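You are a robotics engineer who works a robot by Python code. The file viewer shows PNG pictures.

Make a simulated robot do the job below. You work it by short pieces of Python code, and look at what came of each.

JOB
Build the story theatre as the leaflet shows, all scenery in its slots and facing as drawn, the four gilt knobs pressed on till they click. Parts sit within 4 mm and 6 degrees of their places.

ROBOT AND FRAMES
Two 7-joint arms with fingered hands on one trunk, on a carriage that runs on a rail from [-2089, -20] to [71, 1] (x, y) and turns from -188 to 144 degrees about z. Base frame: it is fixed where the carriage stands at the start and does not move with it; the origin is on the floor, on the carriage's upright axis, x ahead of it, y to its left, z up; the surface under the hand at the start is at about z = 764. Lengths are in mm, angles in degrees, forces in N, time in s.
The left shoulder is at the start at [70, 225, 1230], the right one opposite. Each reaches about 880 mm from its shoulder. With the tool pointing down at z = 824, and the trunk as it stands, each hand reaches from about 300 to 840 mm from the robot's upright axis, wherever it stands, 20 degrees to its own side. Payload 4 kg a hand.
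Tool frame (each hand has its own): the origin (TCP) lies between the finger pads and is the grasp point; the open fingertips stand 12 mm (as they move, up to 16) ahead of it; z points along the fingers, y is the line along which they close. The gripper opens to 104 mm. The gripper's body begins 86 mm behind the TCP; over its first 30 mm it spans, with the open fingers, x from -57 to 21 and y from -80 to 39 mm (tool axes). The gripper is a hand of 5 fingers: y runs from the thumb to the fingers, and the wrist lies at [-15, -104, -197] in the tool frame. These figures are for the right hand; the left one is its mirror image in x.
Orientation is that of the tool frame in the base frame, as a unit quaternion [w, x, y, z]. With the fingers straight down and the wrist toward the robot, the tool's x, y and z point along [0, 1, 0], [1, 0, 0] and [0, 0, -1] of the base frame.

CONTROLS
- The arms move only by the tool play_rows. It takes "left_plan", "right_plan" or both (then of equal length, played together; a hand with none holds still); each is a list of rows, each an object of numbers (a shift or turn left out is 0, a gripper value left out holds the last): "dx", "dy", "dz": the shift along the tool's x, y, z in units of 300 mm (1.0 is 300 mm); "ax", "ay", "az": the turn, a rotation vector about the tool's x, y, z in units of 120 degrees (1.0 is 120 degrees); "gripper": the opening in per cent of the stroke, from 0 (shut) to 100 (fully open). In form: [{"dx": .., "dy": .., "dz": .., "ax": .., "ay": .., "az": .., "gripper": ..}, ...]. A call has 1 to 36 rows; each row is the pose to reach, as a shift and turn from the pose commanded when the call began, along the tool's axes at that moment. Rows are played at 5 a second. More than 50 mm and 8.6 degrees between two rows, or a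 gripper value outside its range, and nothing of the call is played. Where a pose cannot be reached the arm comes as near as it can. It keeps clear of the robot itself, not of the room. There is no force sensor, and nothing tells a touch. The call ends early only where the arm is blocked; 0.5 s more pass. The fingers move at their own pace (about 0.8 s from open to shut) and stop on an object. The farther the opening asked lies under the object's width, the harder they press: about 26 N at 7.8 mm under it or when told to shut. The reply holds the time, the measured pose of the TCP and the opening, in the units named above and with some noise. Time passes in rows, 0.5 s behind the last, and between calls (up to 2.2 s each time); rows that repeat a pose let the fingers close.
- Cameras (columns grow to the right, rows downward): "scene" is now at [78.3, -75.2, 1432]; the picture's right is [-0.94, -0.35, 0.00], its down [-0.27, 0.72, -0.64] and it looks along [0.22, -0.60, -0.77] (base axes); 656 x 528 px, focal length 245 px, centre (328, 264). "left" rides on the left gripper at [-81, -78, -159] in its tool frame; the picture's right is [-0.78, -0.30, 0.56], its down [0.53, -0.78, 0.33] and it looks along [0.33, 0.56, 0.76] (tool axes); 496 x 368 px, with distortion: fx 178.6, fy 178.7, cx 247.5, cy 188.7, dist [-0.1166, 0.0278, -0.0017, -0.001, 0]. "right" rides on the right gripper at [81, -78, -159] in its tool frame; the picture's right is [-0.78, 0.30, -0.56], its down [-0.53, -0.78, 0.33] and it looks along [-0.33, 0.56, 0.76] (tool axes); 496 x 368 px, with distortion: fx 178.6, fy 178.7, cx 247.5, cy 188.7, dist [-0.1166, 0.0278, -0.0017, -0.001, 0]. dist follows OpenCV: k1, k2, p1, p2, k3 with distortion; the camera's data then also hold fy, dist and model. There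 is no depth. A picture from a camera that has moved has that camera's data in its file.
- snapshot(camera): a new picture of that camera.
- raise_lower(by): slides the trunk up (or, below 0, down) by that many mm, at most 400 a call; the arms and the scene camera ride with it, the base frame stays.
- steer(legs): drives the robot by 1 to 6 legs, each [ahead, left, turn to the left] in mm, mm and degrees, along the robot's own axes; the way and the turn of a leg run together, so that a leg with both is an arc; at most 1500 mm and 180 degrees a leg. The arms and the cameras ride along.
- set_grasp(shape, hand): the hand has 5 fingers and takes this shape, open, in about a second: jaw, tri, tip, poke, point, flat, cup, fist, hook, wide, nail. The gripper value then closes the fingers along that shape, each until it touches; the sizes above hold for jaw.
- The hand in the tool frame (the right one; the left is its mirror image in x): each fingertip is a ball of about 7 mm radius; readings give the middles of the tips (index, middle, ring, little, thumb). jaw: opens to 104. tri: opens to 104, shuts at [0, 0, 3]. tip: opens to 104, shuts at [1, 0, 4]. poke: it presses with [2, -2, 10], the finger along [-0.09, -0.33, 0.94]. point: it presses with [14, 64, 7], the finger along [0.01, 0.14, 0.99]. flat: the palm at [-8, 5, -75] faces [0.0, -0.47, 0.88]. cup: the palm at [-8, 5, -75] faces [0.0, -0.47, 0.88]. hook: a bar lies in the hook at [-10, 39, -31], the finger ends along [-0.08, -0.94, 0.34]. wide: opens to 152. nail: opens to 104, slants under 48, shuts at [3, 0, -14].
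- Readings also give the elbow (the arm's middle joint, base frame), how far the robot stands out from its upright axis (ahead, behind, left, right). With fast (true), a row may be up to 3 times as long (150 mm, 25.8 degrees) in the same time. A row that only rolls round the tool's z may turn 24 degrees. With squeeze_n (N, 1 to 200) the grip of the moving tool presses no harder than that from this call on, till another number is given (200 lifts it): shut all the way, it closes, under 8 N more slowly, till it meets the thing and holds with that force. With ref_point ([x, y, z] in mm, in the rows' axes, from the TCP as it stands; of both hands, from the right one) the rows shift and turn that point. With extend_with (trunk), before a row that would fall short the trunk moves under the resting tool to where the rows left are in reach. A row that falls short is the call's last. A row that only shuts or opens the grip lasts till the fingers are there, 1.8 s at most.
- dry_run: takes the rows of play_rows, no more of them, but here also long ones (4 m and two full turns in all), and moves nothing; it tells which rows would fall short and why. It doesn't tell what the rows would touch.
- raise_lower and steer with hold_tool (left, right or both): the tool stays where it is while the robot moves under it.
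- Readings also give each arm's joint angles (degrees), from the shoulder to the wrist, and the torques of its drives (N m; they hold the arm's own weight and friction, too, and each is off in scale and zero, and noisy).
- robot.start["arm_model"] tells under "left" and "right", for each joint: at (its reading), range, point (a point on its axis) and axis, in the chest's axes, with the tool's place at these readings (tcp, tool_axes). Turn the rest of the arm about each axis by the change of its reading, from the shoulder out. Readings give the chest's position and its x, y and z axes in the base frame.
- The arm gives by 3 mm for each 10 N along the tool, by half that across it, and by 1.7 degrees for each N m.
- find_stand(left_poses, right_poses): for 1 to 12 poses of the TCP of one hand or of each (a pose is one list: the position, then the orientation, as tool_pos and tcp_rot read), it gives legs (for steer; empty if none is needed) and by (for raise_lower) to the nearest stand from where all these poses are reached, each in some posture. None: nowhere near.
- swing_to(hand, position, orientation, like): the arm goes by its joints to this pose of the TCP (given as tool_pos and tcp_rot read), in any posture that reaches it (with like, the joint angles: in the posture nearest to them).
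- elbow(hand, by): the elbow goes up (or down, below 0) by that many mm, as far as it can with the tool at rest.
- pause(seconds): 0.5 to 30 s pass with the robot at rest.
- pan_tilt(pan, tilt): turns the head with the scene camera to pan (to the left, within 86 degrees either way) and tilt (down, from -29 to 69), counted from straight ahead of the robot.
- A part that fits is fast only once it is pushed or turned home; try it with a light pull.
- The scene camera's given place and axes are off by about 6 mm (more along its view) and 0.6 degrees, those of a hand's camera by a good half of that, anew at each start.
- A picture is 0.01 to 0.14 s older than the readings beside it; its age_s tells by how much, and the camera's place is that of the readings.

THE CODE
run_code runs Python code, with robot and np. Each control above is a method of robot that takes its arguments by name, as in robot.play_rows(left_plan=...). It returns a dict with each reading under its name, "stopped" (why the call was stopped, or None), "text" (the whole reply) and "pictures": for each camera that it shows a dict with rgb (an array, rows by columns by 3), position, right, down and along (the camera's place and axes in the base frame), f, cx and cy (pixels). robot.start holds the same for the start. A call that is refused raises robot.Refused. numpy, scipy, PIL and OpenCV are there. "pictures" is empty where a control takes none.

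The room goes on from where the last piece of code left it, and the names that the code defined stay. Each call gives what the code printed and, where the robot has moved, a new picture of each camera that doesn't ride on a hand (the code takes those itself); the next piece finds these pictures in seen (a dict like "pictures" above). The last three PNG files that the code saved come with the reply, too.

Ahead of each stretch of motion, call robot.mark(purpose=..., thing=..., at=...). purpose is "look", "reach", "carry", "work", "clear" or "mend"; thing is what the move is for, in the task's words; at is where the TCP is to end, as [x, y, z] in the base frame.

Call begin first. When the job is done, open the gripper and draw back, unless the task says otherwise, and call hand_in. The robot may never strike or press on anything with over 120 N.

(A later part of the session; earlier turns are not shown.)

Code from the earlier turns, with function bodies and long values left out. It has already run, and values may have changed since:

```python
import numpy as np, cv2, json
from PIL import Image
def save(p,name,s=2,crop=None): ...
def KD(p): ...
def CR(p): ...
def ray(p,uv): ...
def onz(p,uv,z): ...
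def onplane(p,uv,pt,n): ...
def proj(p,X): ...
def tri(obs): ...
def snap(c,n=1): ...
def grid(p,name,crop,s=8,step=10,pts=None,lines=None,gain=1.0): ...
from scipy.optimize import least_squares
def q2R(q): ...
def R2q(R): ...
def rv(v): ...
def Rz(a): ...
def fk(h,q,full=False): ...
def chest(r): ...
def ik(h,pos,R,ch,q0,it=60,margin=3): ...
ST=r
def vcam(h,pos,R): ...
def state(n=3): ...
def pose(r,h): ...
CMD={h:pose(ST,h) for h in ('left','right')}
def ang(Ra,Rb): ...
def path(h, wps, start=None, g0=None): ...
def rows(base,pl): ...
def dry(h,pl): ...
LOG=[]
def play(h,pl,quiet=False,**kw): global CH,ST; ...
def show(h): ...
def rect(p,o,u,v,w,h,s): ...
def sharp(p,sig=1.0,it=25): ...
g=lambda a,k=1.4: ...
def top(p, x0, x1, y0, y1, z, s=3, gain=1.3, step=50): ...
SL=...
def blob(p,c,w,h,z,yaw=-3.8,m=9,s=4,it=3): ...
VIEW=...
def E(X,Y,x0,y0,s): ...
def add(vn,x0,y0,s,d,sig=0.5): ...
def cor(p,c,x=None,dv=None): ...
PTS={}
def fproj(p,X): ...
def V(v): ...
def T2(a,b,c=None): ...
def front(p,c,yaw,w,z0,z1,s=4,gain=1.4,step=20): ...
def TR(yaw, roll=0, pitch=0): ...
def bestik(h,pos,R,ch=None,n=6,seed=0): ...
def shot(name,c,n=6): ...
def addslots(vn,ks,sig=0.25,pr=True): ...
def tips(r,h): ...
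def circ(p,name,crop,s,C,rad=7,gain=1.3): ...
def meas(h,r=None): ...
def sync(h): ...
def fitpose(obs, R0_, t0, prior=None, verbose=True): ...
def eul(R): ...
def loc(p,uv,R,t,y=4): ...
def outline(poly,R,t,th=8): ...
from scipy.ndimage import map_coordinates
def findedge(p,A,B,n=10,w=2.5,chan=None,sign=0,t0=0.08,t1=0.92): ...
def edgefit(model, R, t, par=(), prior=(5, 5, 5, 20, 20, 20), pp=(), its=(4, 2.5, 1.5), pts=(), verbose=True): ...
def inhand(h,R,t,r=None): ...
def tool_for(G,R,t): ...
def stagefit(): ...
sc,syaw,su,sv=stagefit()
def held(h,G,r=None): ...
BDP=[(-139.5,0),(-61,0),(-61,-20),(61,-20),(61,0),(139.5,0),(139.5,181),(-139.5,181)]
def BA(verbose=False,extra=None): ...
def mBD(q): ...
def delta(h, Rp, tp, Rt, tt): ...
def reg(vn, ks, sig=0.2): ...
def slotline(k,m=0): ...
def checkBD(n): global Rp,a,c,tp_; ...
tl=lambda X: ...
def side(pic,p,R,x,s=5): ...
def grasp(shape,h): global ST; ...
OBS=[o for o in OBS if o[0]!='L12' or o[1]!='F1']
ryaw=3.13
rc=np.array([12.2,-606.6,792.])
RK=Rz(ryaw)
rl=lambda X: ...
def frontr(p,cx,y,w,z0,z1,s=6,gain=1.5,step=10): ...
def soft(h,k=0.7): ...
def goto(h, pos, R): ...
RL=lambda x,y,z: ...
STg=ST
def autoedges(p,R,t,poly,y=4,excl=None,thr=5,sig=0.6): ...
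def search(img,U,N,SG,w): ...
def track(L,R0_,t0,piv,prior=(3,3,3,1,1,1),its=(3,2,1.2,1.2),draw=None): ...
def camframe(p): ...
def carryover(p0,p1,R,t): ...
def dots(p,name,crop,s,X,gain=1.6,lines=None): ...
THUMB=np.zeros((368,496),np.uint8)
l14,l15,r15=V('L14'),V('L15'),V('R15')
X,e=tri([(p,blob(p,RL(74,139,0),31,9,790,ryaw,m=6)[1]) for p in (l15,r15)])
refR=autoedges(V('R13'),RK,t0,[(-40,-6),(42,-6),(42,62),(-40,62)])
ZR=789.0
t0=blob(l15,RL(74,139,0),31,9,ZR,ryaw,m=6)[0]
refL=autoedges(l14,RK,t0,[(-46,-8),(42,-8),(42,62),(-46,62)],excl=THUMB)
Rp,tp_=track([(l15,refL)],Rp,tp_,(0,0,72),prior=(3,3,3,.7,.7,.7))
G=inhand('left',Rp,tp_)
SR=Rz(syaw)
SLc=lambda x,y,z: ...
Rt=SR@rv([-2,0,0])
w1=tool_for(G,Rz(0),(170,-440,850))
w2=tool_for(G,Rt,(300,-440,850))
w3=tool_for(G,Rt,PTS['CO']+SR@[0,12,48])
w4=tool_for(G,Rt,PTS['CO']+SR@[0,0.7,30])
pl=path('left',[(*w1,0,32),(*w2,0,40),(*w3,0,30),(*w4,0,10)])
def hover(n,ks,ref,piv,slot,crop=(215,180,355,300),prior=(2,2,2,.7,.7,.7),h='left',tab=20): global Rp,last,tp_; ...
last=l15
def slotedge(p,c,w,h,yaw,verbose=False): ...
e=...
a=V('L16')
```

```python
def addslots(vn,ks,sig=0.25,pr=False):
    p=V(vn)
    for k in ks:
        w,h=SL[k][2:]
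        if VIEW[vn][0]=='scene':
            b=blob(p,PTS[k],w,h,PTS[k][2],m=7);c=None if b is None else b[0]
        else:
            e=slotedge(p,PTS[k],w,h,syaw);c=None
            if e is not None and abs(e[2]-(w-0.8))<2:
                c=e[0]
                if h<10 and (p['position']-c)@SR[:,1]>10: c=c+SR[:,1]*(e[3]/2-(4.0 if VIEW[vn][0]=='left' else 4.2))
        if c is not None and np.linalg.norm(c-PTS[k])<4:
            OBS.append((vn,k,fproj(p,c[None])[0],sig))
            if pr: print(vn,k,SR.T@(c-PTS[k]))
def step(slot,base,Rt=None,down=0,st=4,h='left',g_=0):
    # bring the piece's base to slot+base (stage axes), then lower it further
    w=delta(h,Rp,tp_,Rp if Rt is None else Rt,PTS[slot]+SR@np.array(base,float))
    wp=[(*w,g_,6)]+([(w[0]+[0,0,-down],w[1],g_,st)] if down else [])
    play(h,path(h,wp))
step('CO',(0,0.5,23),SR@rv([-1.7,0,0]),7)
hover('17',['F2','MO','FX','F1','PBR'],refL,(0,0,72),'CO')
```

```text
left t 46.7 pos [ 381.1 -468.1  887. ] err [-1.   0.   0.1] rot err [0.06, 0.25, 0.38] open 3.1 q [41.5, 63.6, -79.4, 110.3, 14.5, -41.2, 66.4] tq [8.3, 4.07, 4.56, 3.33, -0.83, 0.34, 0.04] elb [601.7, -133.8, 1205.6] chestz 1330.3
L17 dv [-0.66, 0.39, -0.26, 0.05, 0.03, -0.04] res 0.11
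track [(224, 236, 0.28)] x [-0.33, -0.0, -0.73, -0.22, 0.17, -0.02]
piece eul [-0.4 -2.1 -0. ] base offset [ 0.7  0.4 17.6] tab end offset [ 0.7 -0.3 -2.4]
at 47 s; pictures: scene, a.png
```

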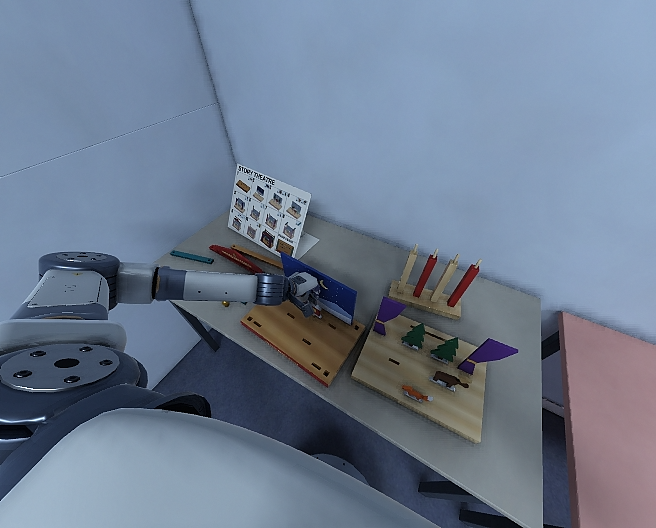

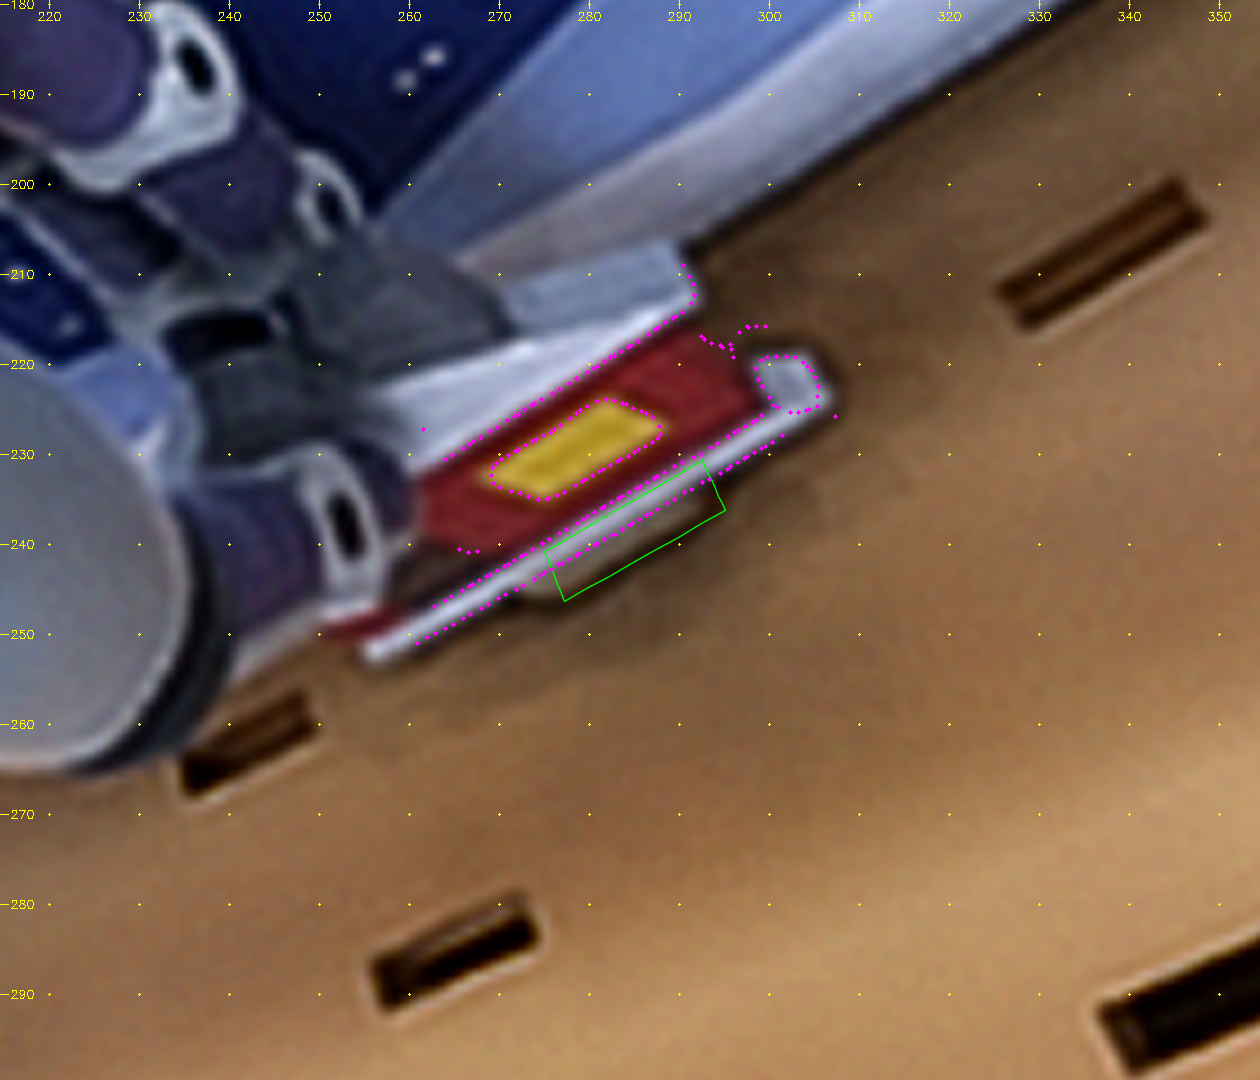

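```python
p,R=CMD['left']
play('left',path('left',[(p+SR@[-0.4,-0.3,-9],R,0,4.5),(p+SR@[-0.5,-1.5,-18.5],R,0,4.8)]))
hover('18',['F2','MO','FX','F1','PBR'],refL,(0,0,72),'CO')
```

```text
left t 48.1 pos [ 380.2 -469.3  868.6] err [-1.3  0.3  0.2] rot err [-0.05, 0.25, 0.27] open 3.2 q [39.7, 61.8, -79.2, 107.6, 12.2, -39.8, 67.5] tq [7.93, 4.37, 3.42, 2.95, -0.26, 0.13, -0.06] elb [598.3, -132.9, 1195.5] chestz 1330.4
L18 dv [0.02, 0.57, -0.61, 0.08, -0.01, -0.05] res 0.15
track [(228, 236, 0.21)] x [0.52, -0.4, -0.18, 0.17, -0.09, 0.23]
piece eul [-0.6 -1.6 -0.4] base offset [-0.1 -0.7  0.4] tab end offset [  0.1  -1.3 -19.6]
at 48 s; pictures: scene, a.png
```

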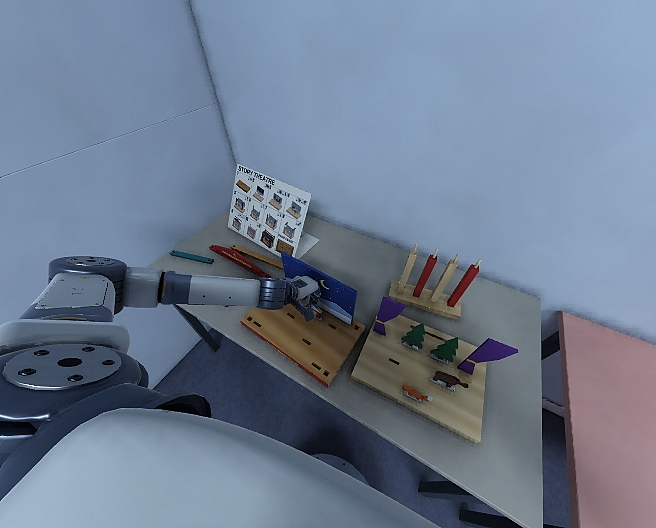

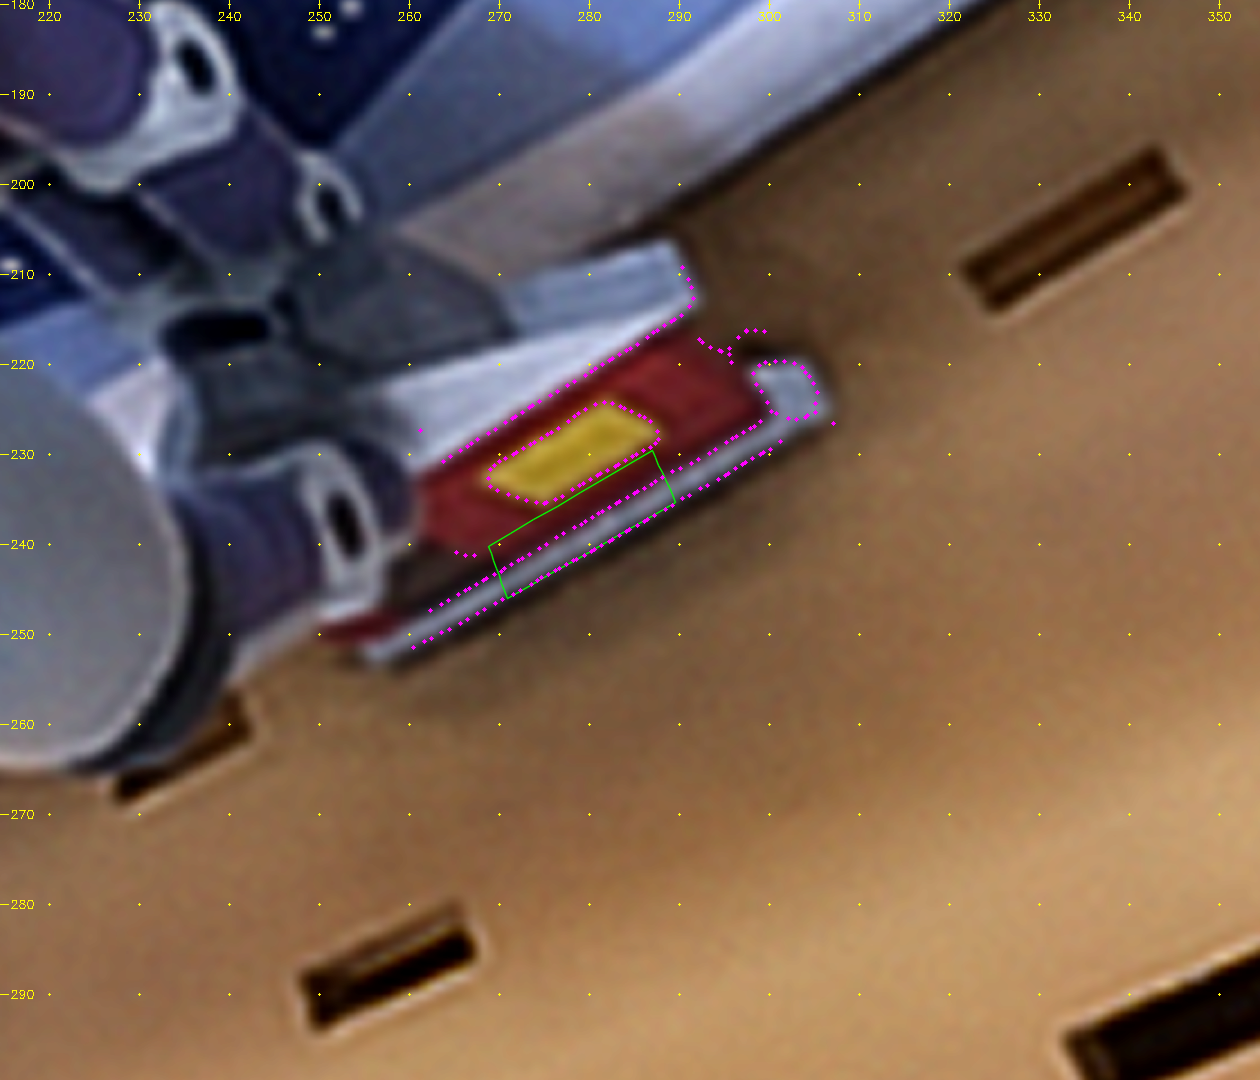

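```python
robot.mark(purpose="clear",thing="cottage",at=[372,-455,915])
p,R=CMD['left']
play('left',path('left',[(None,None,17),(p+[0,0,2],R,17),(p+SR@[0,1,30],R,17,14),(p+SR@[-8,14,48],R,22,20)]),quiet=True);soft('left')
rc[2]=789.
gp=RL(44.5,68,112);gR=TR(ryaw,10,3)
robot.mark(purpose="reach",thing="left fir",at=gp.tolist())
pl=path('left',[((300,-430,940),TR(0,4,4),30),((120,-450,965),gR,30),(gp+[-4,45,62],None,30,35),(gp+[-2,5,52],None,30,25),(gp+[0,0,38],None,30,15)])
print(dry('left',pl));play('left',pl)
a=shot('L19','left');b=shot('R19','right');c=shot('S19','scene')
FIP=[(-23,0),(23,0),(23,10),(6,10),(6,24),(31,24),(17,63),(25,63),(11,102),(16.5,102),(0,143),(-16.5,102),(-11,102),(-25,63),(-17,63),(-31,24),(-6,24),(-6,10),(-23,10)]
grid(sharp(a),'a.png',(200,150,380,300),7,gain=1.5,lines=outline(FIP,RK,RL(44.5,68,0))[:1]);grid(b,'b.png',(20,10,160,160),7,gain=1.3,lines=outline(FIP,RK,RL(44.5,68,0))[:1])
```

```text
every row is in reach
left fingertips at the last pose, as now bent (base frame): [[47.0, -554.0, 934.0], [64.0, -553.0, 938.0], [68.0, -524.0, 997.0], [78.0, -522.0, 1006.0], [53.0, -516.0, 935.0]]
left t 53.9 pos [  55.4 -535.5  938.9] err [ 2.5  0.8 -0.1] rot err [0.0, -0.15, -0.4] open 30.9 q [52.7, 4.9, -81.2, 88.2, 11.5, -91.6, 71.7] tq [12.53, -3.24, 3.82, 4.44, -1.21, 0.07, 0.03] elb [329.6, -315.0, 1127.3] chestz 1329.5
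at 54 s; pictures: scene, a.png, b.png
```

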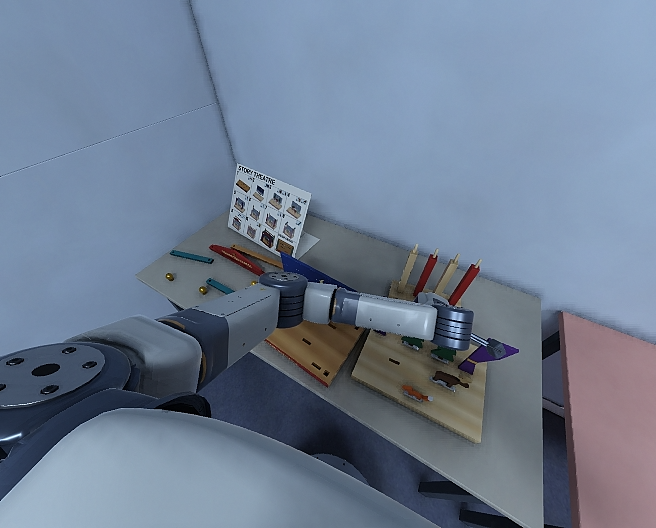

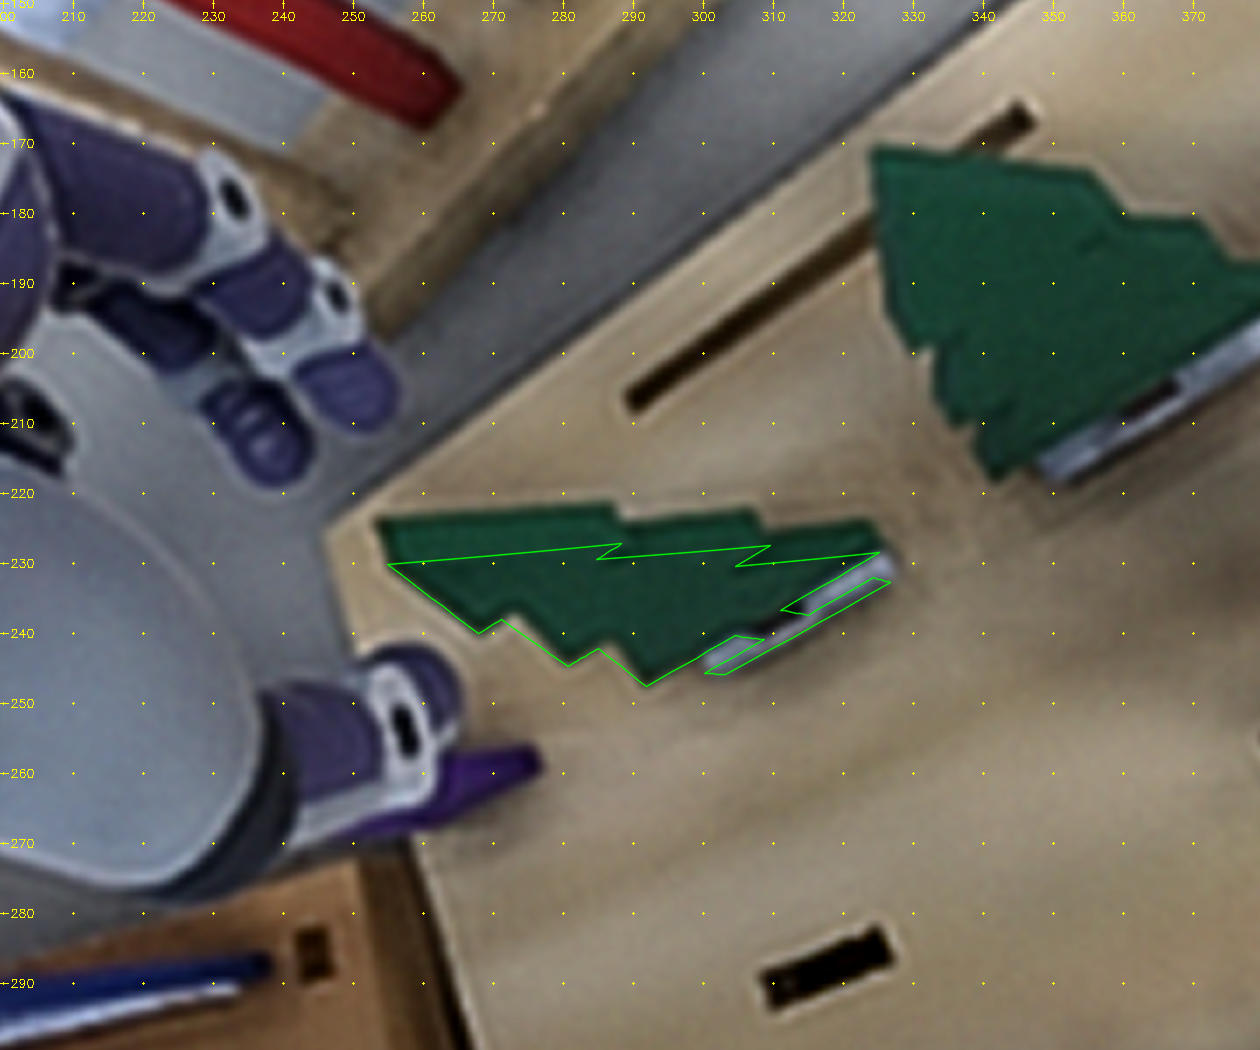

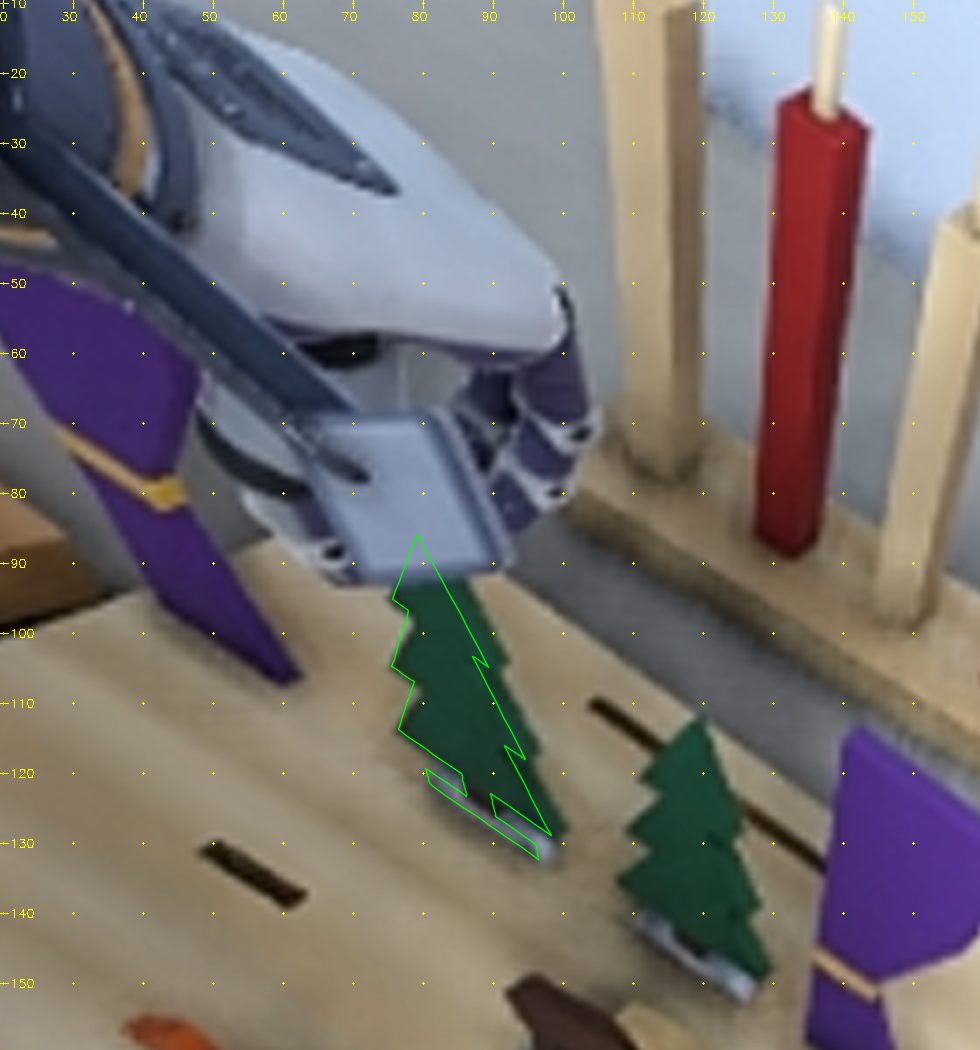

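```python
def pick(n,gp,gR,rest,poly,piv,lift=55,op=24,sq=14,h='left',crop=(215,180,355,300),name='',at=None,excl=THUMB,yaw=None):
    global Rp,tp_,last,ref,STg
    w=goto(h,gp,gR);play(h,path(h,[(*w,op,14)]))
    play(h,path(h,[(None,None,0)]),squeeze_n=sq);print(ST[h+'_fingertips']);STg=ST
    a0=shot(h[0].upper()+n+'g',h,8)
    robot.mark(purpose="carry",thing=name,at=[float(x) for x in at])
    p,R=CMD[h]
    play(h,path(h,[(p+[0,0,26],R,0,9),(p+[0,0,lift],R,0,15)]));print(ST[h+'_fingertips'])
    a=shot(h[0].upper()+n+'l',h,8)
    e=slotedge(a,rest,31,9,ryaw);print('rack slot',None if e is None else (rl(e[0]),round(e[2],1),round(e[3],1)))
    t0=rest
    if e is not None and abs(e[2]-30)<1.5:
        t0=e[0]+RK[:,1]*(e[3]/2-4.0);print('rest',rl(t0))
    ref=autoedges(a0,RK,t0,poly,excl=excl)
    Rp,tp_=carryover(a0,a,RK,t0);Rp,tp_=track([(a,ref)],Rp,tp_,piv,prior=(3,3,3,.7,.7,.7));last=a;print('eul',eul(RK.T@Rp),rl(tp_))
    f=sharp if h=='left' else (lambda x:x)
    dots(f(a0),'b.png',crop,9,ref[0]@RK.T+t0,gain=1.7);dots(f(a),'a.png',crop,9,ref[0]@Rp.T+tp_,gain=1.7)
FIM=[(-50,-8),(42,-8),(42,100),(-50,100)]
pick('20',gp,gR,RL(44.5,68,0),FIM,(0,0,108),name='left fir',at=PTS['F1']+[0,0,112])
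```

```text
left t 54.9 pos [  52.7 -535.4  900.1] err [ 2.3  1.6 -1. ] rot err [0.06, -0.32, -0.15] open 25.5 q [49.8, 3.7, -82.7, 82.9, 8.6, -87.2, 73.2] tq [12.16, -3.57, 3.65, 4.54, -1.18, 0.06, 0.07] elb [320.8, -308.1, 1113.8] chestz 1329.5
left t 56.7 pos [  52.6 -535.4  900.2] err [ 2.2  1.6 -0.9] rot err [0.06, -0.32, -0.15] open 3.8 q [49.8, 3.7, -82.7, 83.0, 8.6, -87.2, 73.2] tq [12.67, -3.07, 3.78, 4.66, -1.11, 0.02, 0.02] elb [320.8, -308.1, 1113.8] chestz 1329.5
[[-8.0, 5.7, 4.1], [10.3, 6.1, 3.7], [25.2, -7.8, -60.6], [36.3, -7.5, -66.9], [0.2, -12.1, 3.0]]
left t 58.1 pos [  50.6 -537.   955.2] err [ 0.2  0.  -0.9] rot err [0.06, -0.32, -0.15] open 3.8 q [53.6, 4.1, -80.2, 89.0, 12.3, -93.7, 71.3] tq [13.03, -3.54, 4.31, 4.59, -0.99, -0.04, -0.03] elb [328.3, -322.1, 1129.7] chestz 1330.9
[[-8.2, 7.0, 5.1], [10.3, 6.1, 3.7], [25.2, -4.0, -66.1], [37.3, -6.3, -71.3], [0.2, -12.1, 3.0]]
rack slot (array([44.5, 67.8,  0. ]), np.float64(31.5), np.float64(7.9))
rest [44.5 67.8  0. ]
track [(160, 173, 0.41)] x [0.87, 0.26, 0.21, 0.62, -0.33, 0.01]
eul [0.1 0.8 0.1] [44.1 69.6 55.9]
at 58 s; pictures: scene, b.png, a.png
```

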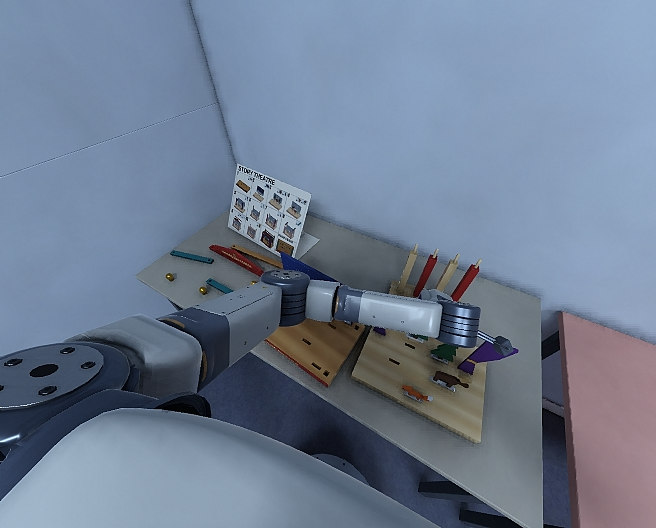

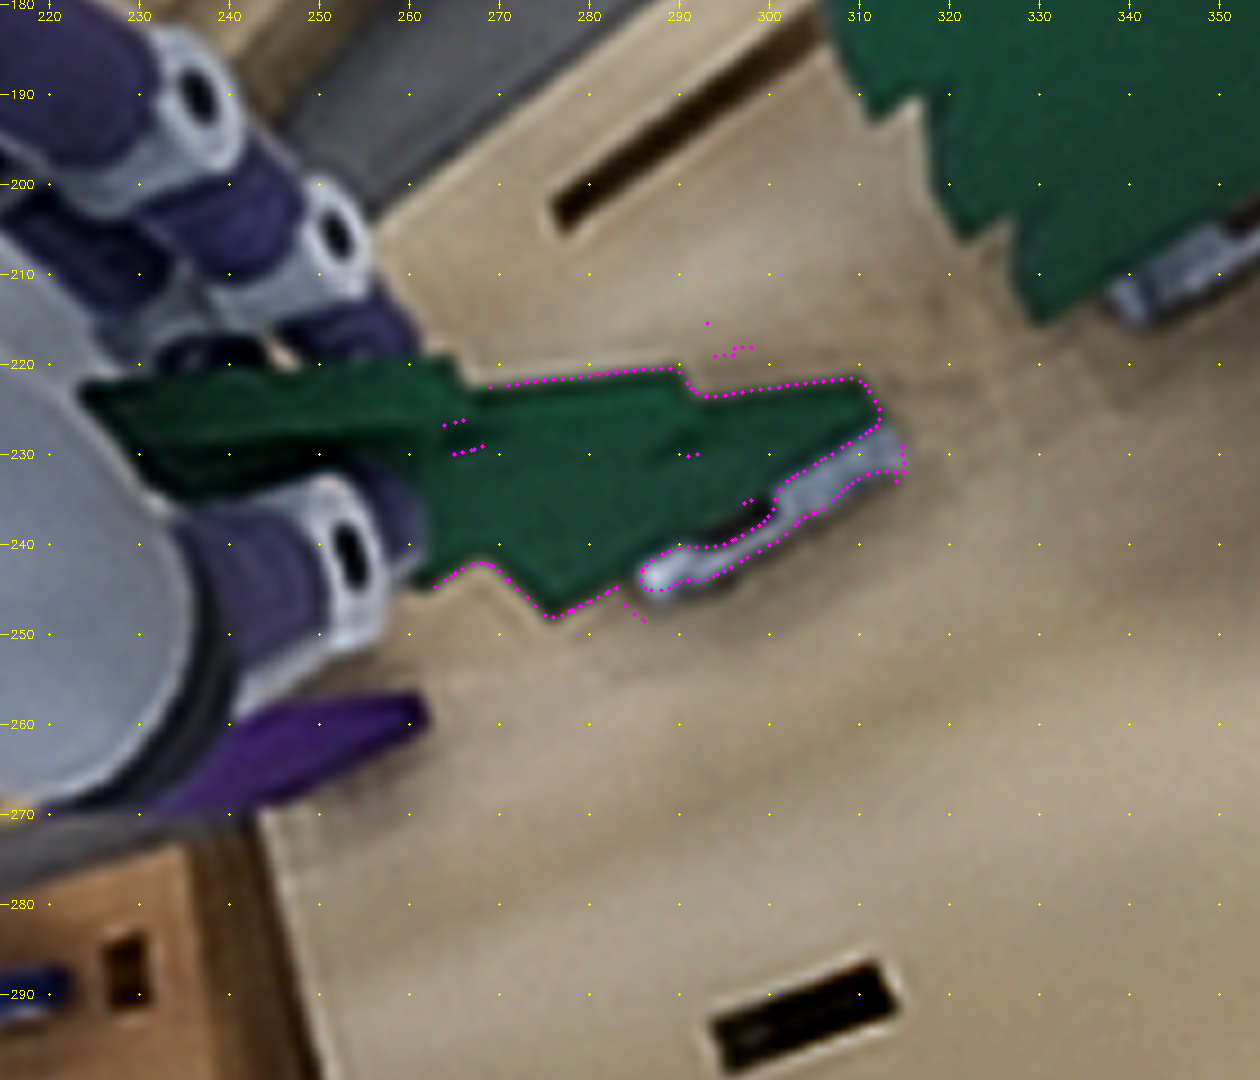

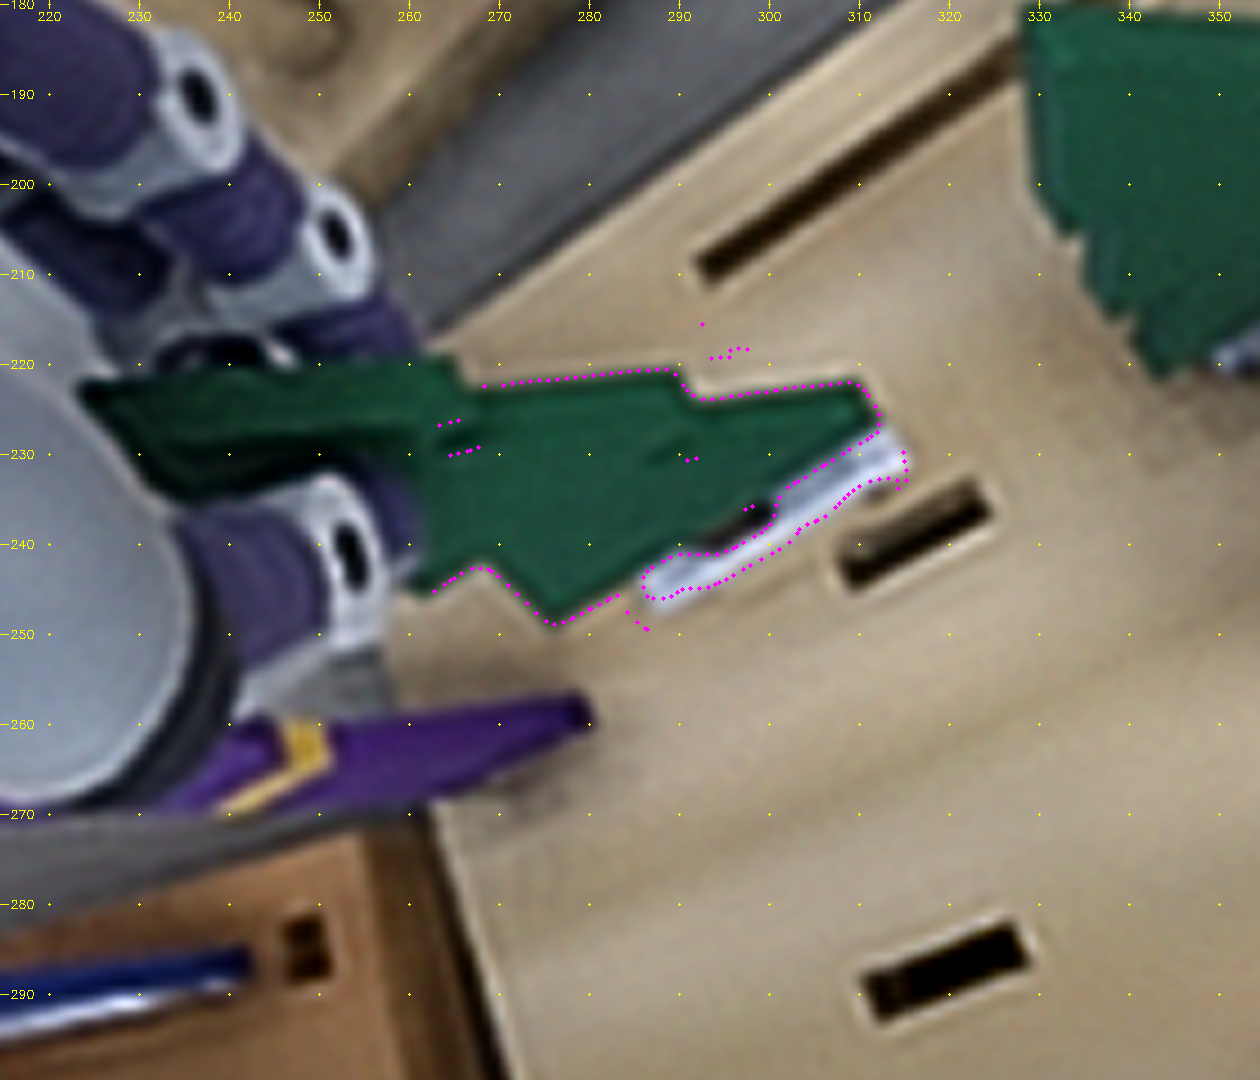

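```python
def gripmid(r,h):
    T=np.array(r[h+'_fingertips']);p,R=meas(h,r);return p+R@(0.5*T[4]+0.25*T[0]+0.25*T[1])
def rebase(a0,a,t0,poly,piv,h='left',excl=THUMB):
    global Rp,tp_,last,ref
    m=RK.T@(gripmid(STg,h)-t0);tl=float(np.clip(-np.degrees(np.arctan2(m[1],m[2]+8)),-3,3));R=RK@rv([tl,0,0]);t=t0+R@[0,0,8]-[0,0,8];print('grip at',m,'tilt',round(tl,1))
    ref=autoedges(a0,R,t,poly,excl=excl)
    Rp,tp_=carryover(a0,a,R,t);Rp,tp_=track([(a,ref)],Rp,tp_,piv,prior=(3,3,3,.7,.7,.7));last=a;print('eul',eul(RK.T@Rp),rl(tp_))
    ref=autoedges(a,Rp,tp_,poly,excl=excl,thr=7)
FIM=[(-45,-4),(42,-4),(42,100),(-45,100)]
rebase(V('L20g'),V('L20l'),RL(44.5,67.8,0),FIM,(0,0,108))
G=inhand('left',Rp,tp_);soft('left')
Rt=SR@rv([-2,0,0])
w0=tool_for(G,Rp,tp_+[-3,70,0]);w1=tool_for(G,Rz(0),(130,-440,846));w2=tool_for(G,Rt,(440,-440,846));w3=tool_for(G,Rt,PTS['F1']+SR@[1,14,46]);w4=tool_for(G,Rt,PTS['F1']+SR@[0,0.7,30])
pl=path('left',[(*w0,0,30),(*w1,0,40),(*w2,0,42),(*w3,0,25),(*w4,0,10)])
print(dry('left',pl),'knuckle',SR.T@(w4[0]+w4[1]@[10,41,-77]-SLc(0,0,0)))
play('left',pl)
hover('21',['F2','MO','FX','PBR'],ref,(0,0,108),'F1')
```

```text
grip at [  1.    4.  107.8] tilt -2.0
track [(147, 159, 0.4)] x [0.88, 0.28, 0.16, 0.61, -0.3, 0.02]
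eul [ 0.  -1.1  0.1] [44.  69.9 55.8]
every row is in reach
left fingertips at the last pose, as now bent (base frame): [[455.0, -485.0, 928.0], [473.0, -485.0, 931.0], [477.0, -470.0, 1001.0], [488.0, -469.0, 1008.0], [464.0, -466.0, 929.0]] knuckle [ 72.4 -82.6 220.5]
left t 62.3 pos [ 463.6 -476.2  931.1] err [ 1.3  3.5 -1.3] rot err [-0.01, -0.07, 0.07] open 2.8 q [46.3, 70.5, -77.2, 111.2, 22.8, -46.0, 55.5] tq [8.95, 4.87, 5.01, 2.63, -0.74, 0.25, -0.01] elb [617.4, -115.8, 1240.6] chestz 1331.3
L21 dv [-0.47, 0.5, -0.34, 0.06, 0.05, -0.05] res 0.12
track [(123, 159, 0.56)] x [0.18, -0.03, -0.13, -0.23, -0.09, 0.13]
piece eul [-0.1 -1.8  0. ] base offset [ 0.2  2.9 28.2] tab end offset [0.2 2.3 8.2]
at 62 s; pictures: scene, a.png
```

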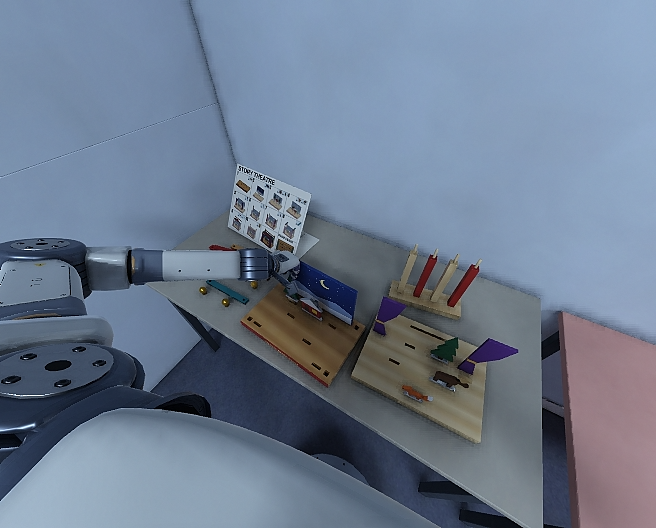

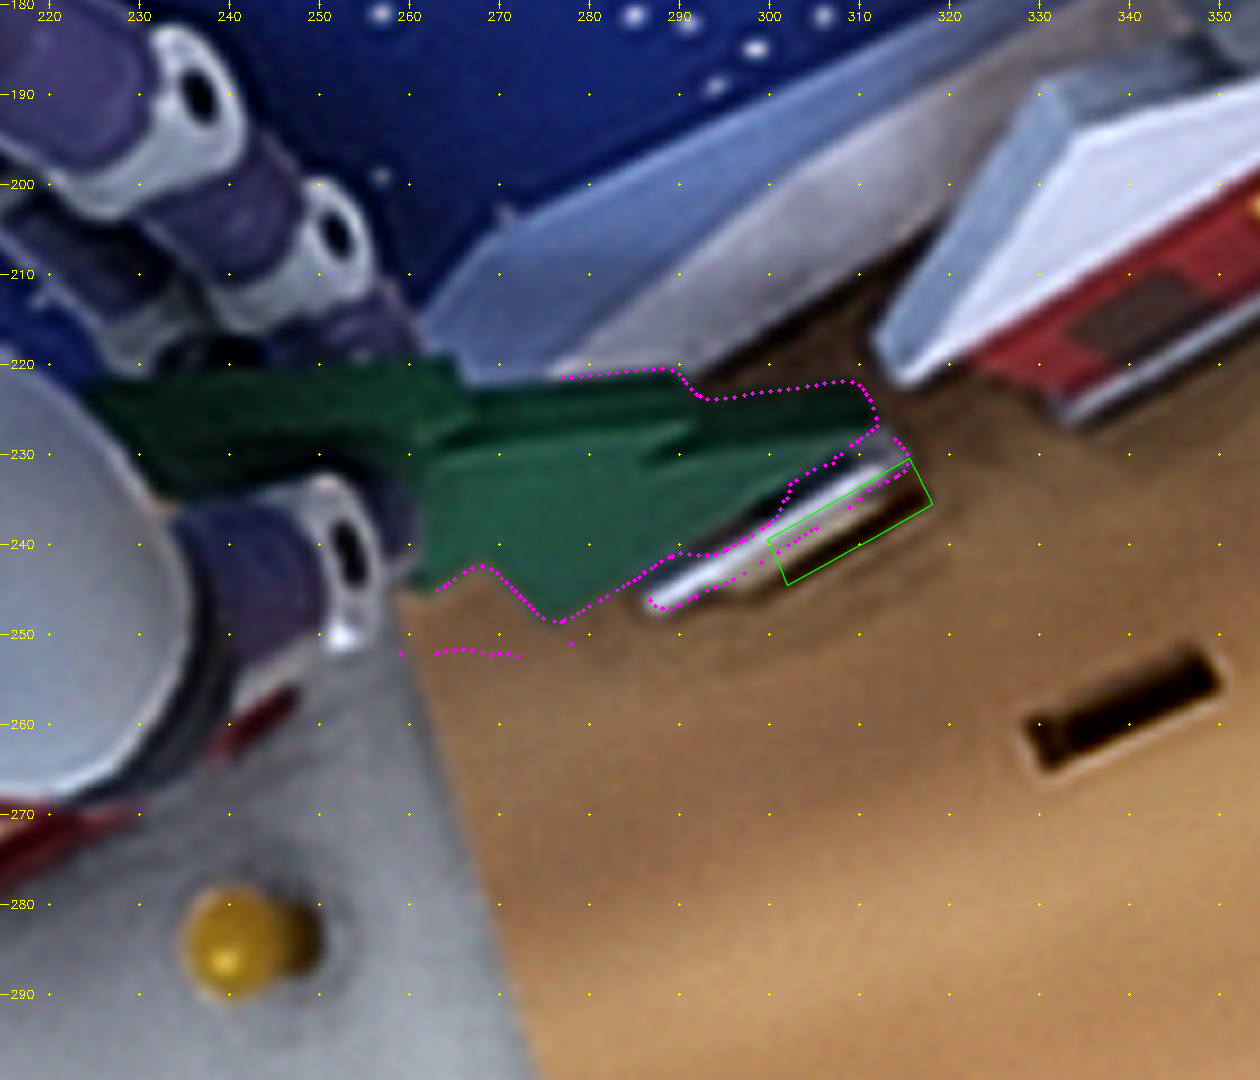

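```python
ref=autoedges(last,Rp,tp_,FIM,excl=THUMB,thr=7)
def insert(n,ks,piv,slot,tilt=-2,h='left',back=-0.5,**kw):
    step(slot,(0,-tilt*0.3,23),SR@rv([tilt,0,0]),8,h=h)
    R0_,t0=Rp.copy(),tp_.copy();l0=last
    hover(n+'a',ks,ref,piv,slot,h=h,**kw)
    Rr,tr=carryover(l0,last,R0_,t0);o=SR.T@(tp_-PTS[slot]);slip=np.linalg.norm(tr-tp_)
    print('slip',round(slip,1))
    if abs(o[0])<1.6 and abs(o[1]-0.5)<1.6 and o[2]<18.5 and slip<2.5:
        p,R=CMD[h];d=SR@[-0.5*o[0],back-0.3*o[1],-o[2]-0.8]
        play(h,path(h,[(p+d,R,0,4.5)]));hover(n+'b',ks,ref,piv,slot,h=h,**kw)
insert('22',['F2','MO','FX','PBR'],(0,0,108),'F1',back=0)
```

```text
left t 63.3 pos [ 461.  -480.6  920.8] err [-0.9  1.   1.6] rot err [-0.03, -0.05, -0.06] open 1.5 q [45.4, 69.1, -77.2, 109.5, 21.4, -45.4, 56.2] tq [7.56, 4.62, 4.03, 2.35, -0.64, 0.07, -0.02] elb [614.4, -118.8, 1238.5] chestz 1331.3
L22a dv [0.16, 0.23, -0.32, 0.03, -0.02, -0.08] res 0.13
track [(153, 172, 0.25)] x [3.38, 0.91, -4.76, -0.71, -0.05, -0.09]
piece eul [-4.8  1.3  1.3] base offset [-4.3  5.5 17.8] tab end offset [-4.7  6.  -2.2]
slip 6.9
at 63 s; pictures: scene, a.png
```

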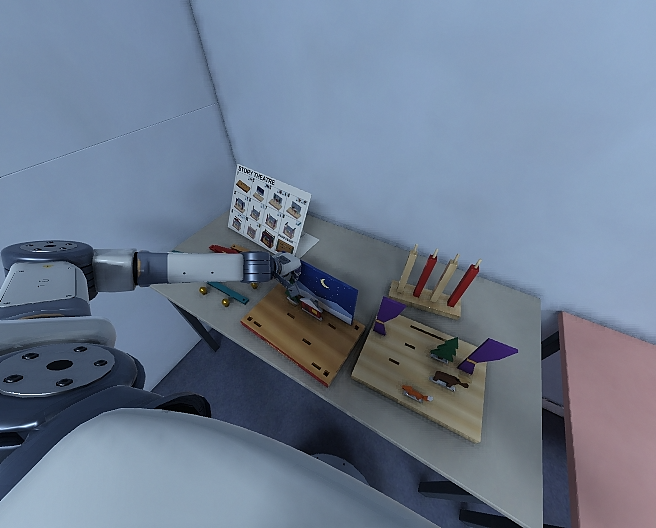

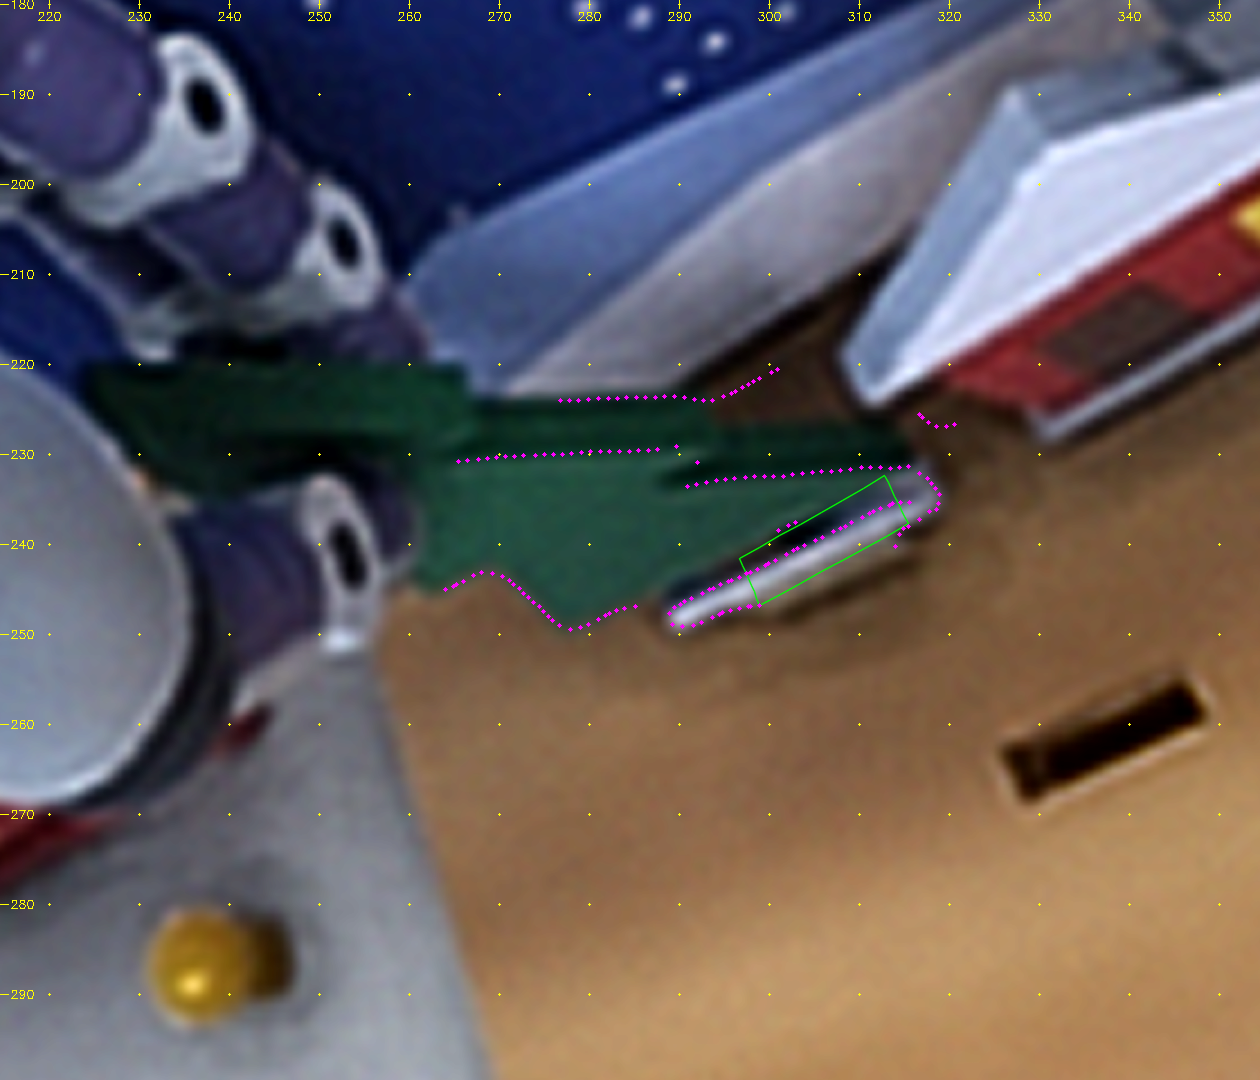

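```python
print(ST['left_fingertips']);print([l for l in LOG[-2].split('\n') if 'left_fingertips' in l])
c=shot('S22','scene',8);c=reg('S22',['MO','FX','C1','C2','PFL','PFR','PBR','F2'])
grid(c,'c.png',(255,235,365,335),11,gain=1.6,lines=outline(BDP,SR,PTS['BD']+[0,1,3.4])[:1])
grid(sharp(last),'a.png',(150,100,420,330),5,gain=1.5,lines=outline(BDP,SR,PTS['BD']+[0,1,3.4])[:1])
grid(sharp(V('L21')),'b.png',(150,100,420,330),5,gain=1.5,lines=outline(BDP,SR,PTS['BD']+[0,1,3.4])[:1])
p,R=meas('left')
for q in [(-8,27,-35),(-8,36,-60),(10,41,-77),(10,38,-65),(45,35,-70)]: print(q,SR.T@(p+R@q-SLc(0,0,0)))
```

```text
[[-9.7, 6.5, 4.3], [7.6, 6.8, 5.4], [25.2, -4.0, -66.1], [37.3, -6.3, -71.3], [0.2, -12.1, 3.0]]
['left_fingertips: [[-8.2, 7.0, 5.1], [10.3, 6.1, 3.7], [25.2, -4.0, -66.1], [37.3, -6.3, -71.3], [0.2, -12.1, 3.0]]']
S22 dv [-0.0, 0.01, -0.02, 0.01, 0.0, -0.01] res 0.09
(-8, 27, -35) [ 60.9 -72.5 163.6]
(-8, 36, -60) [ 56.4 -79.7 188.7]
(10, 41, -77) [ 71.1 -83.3 209. ]
(10, 38, -65) [ 73.2 -81.1 197. ]
(45, 35, -70) [106.8 -77.2 208. ]
at 63 s; pictures: c.png, a.png, b.png
```

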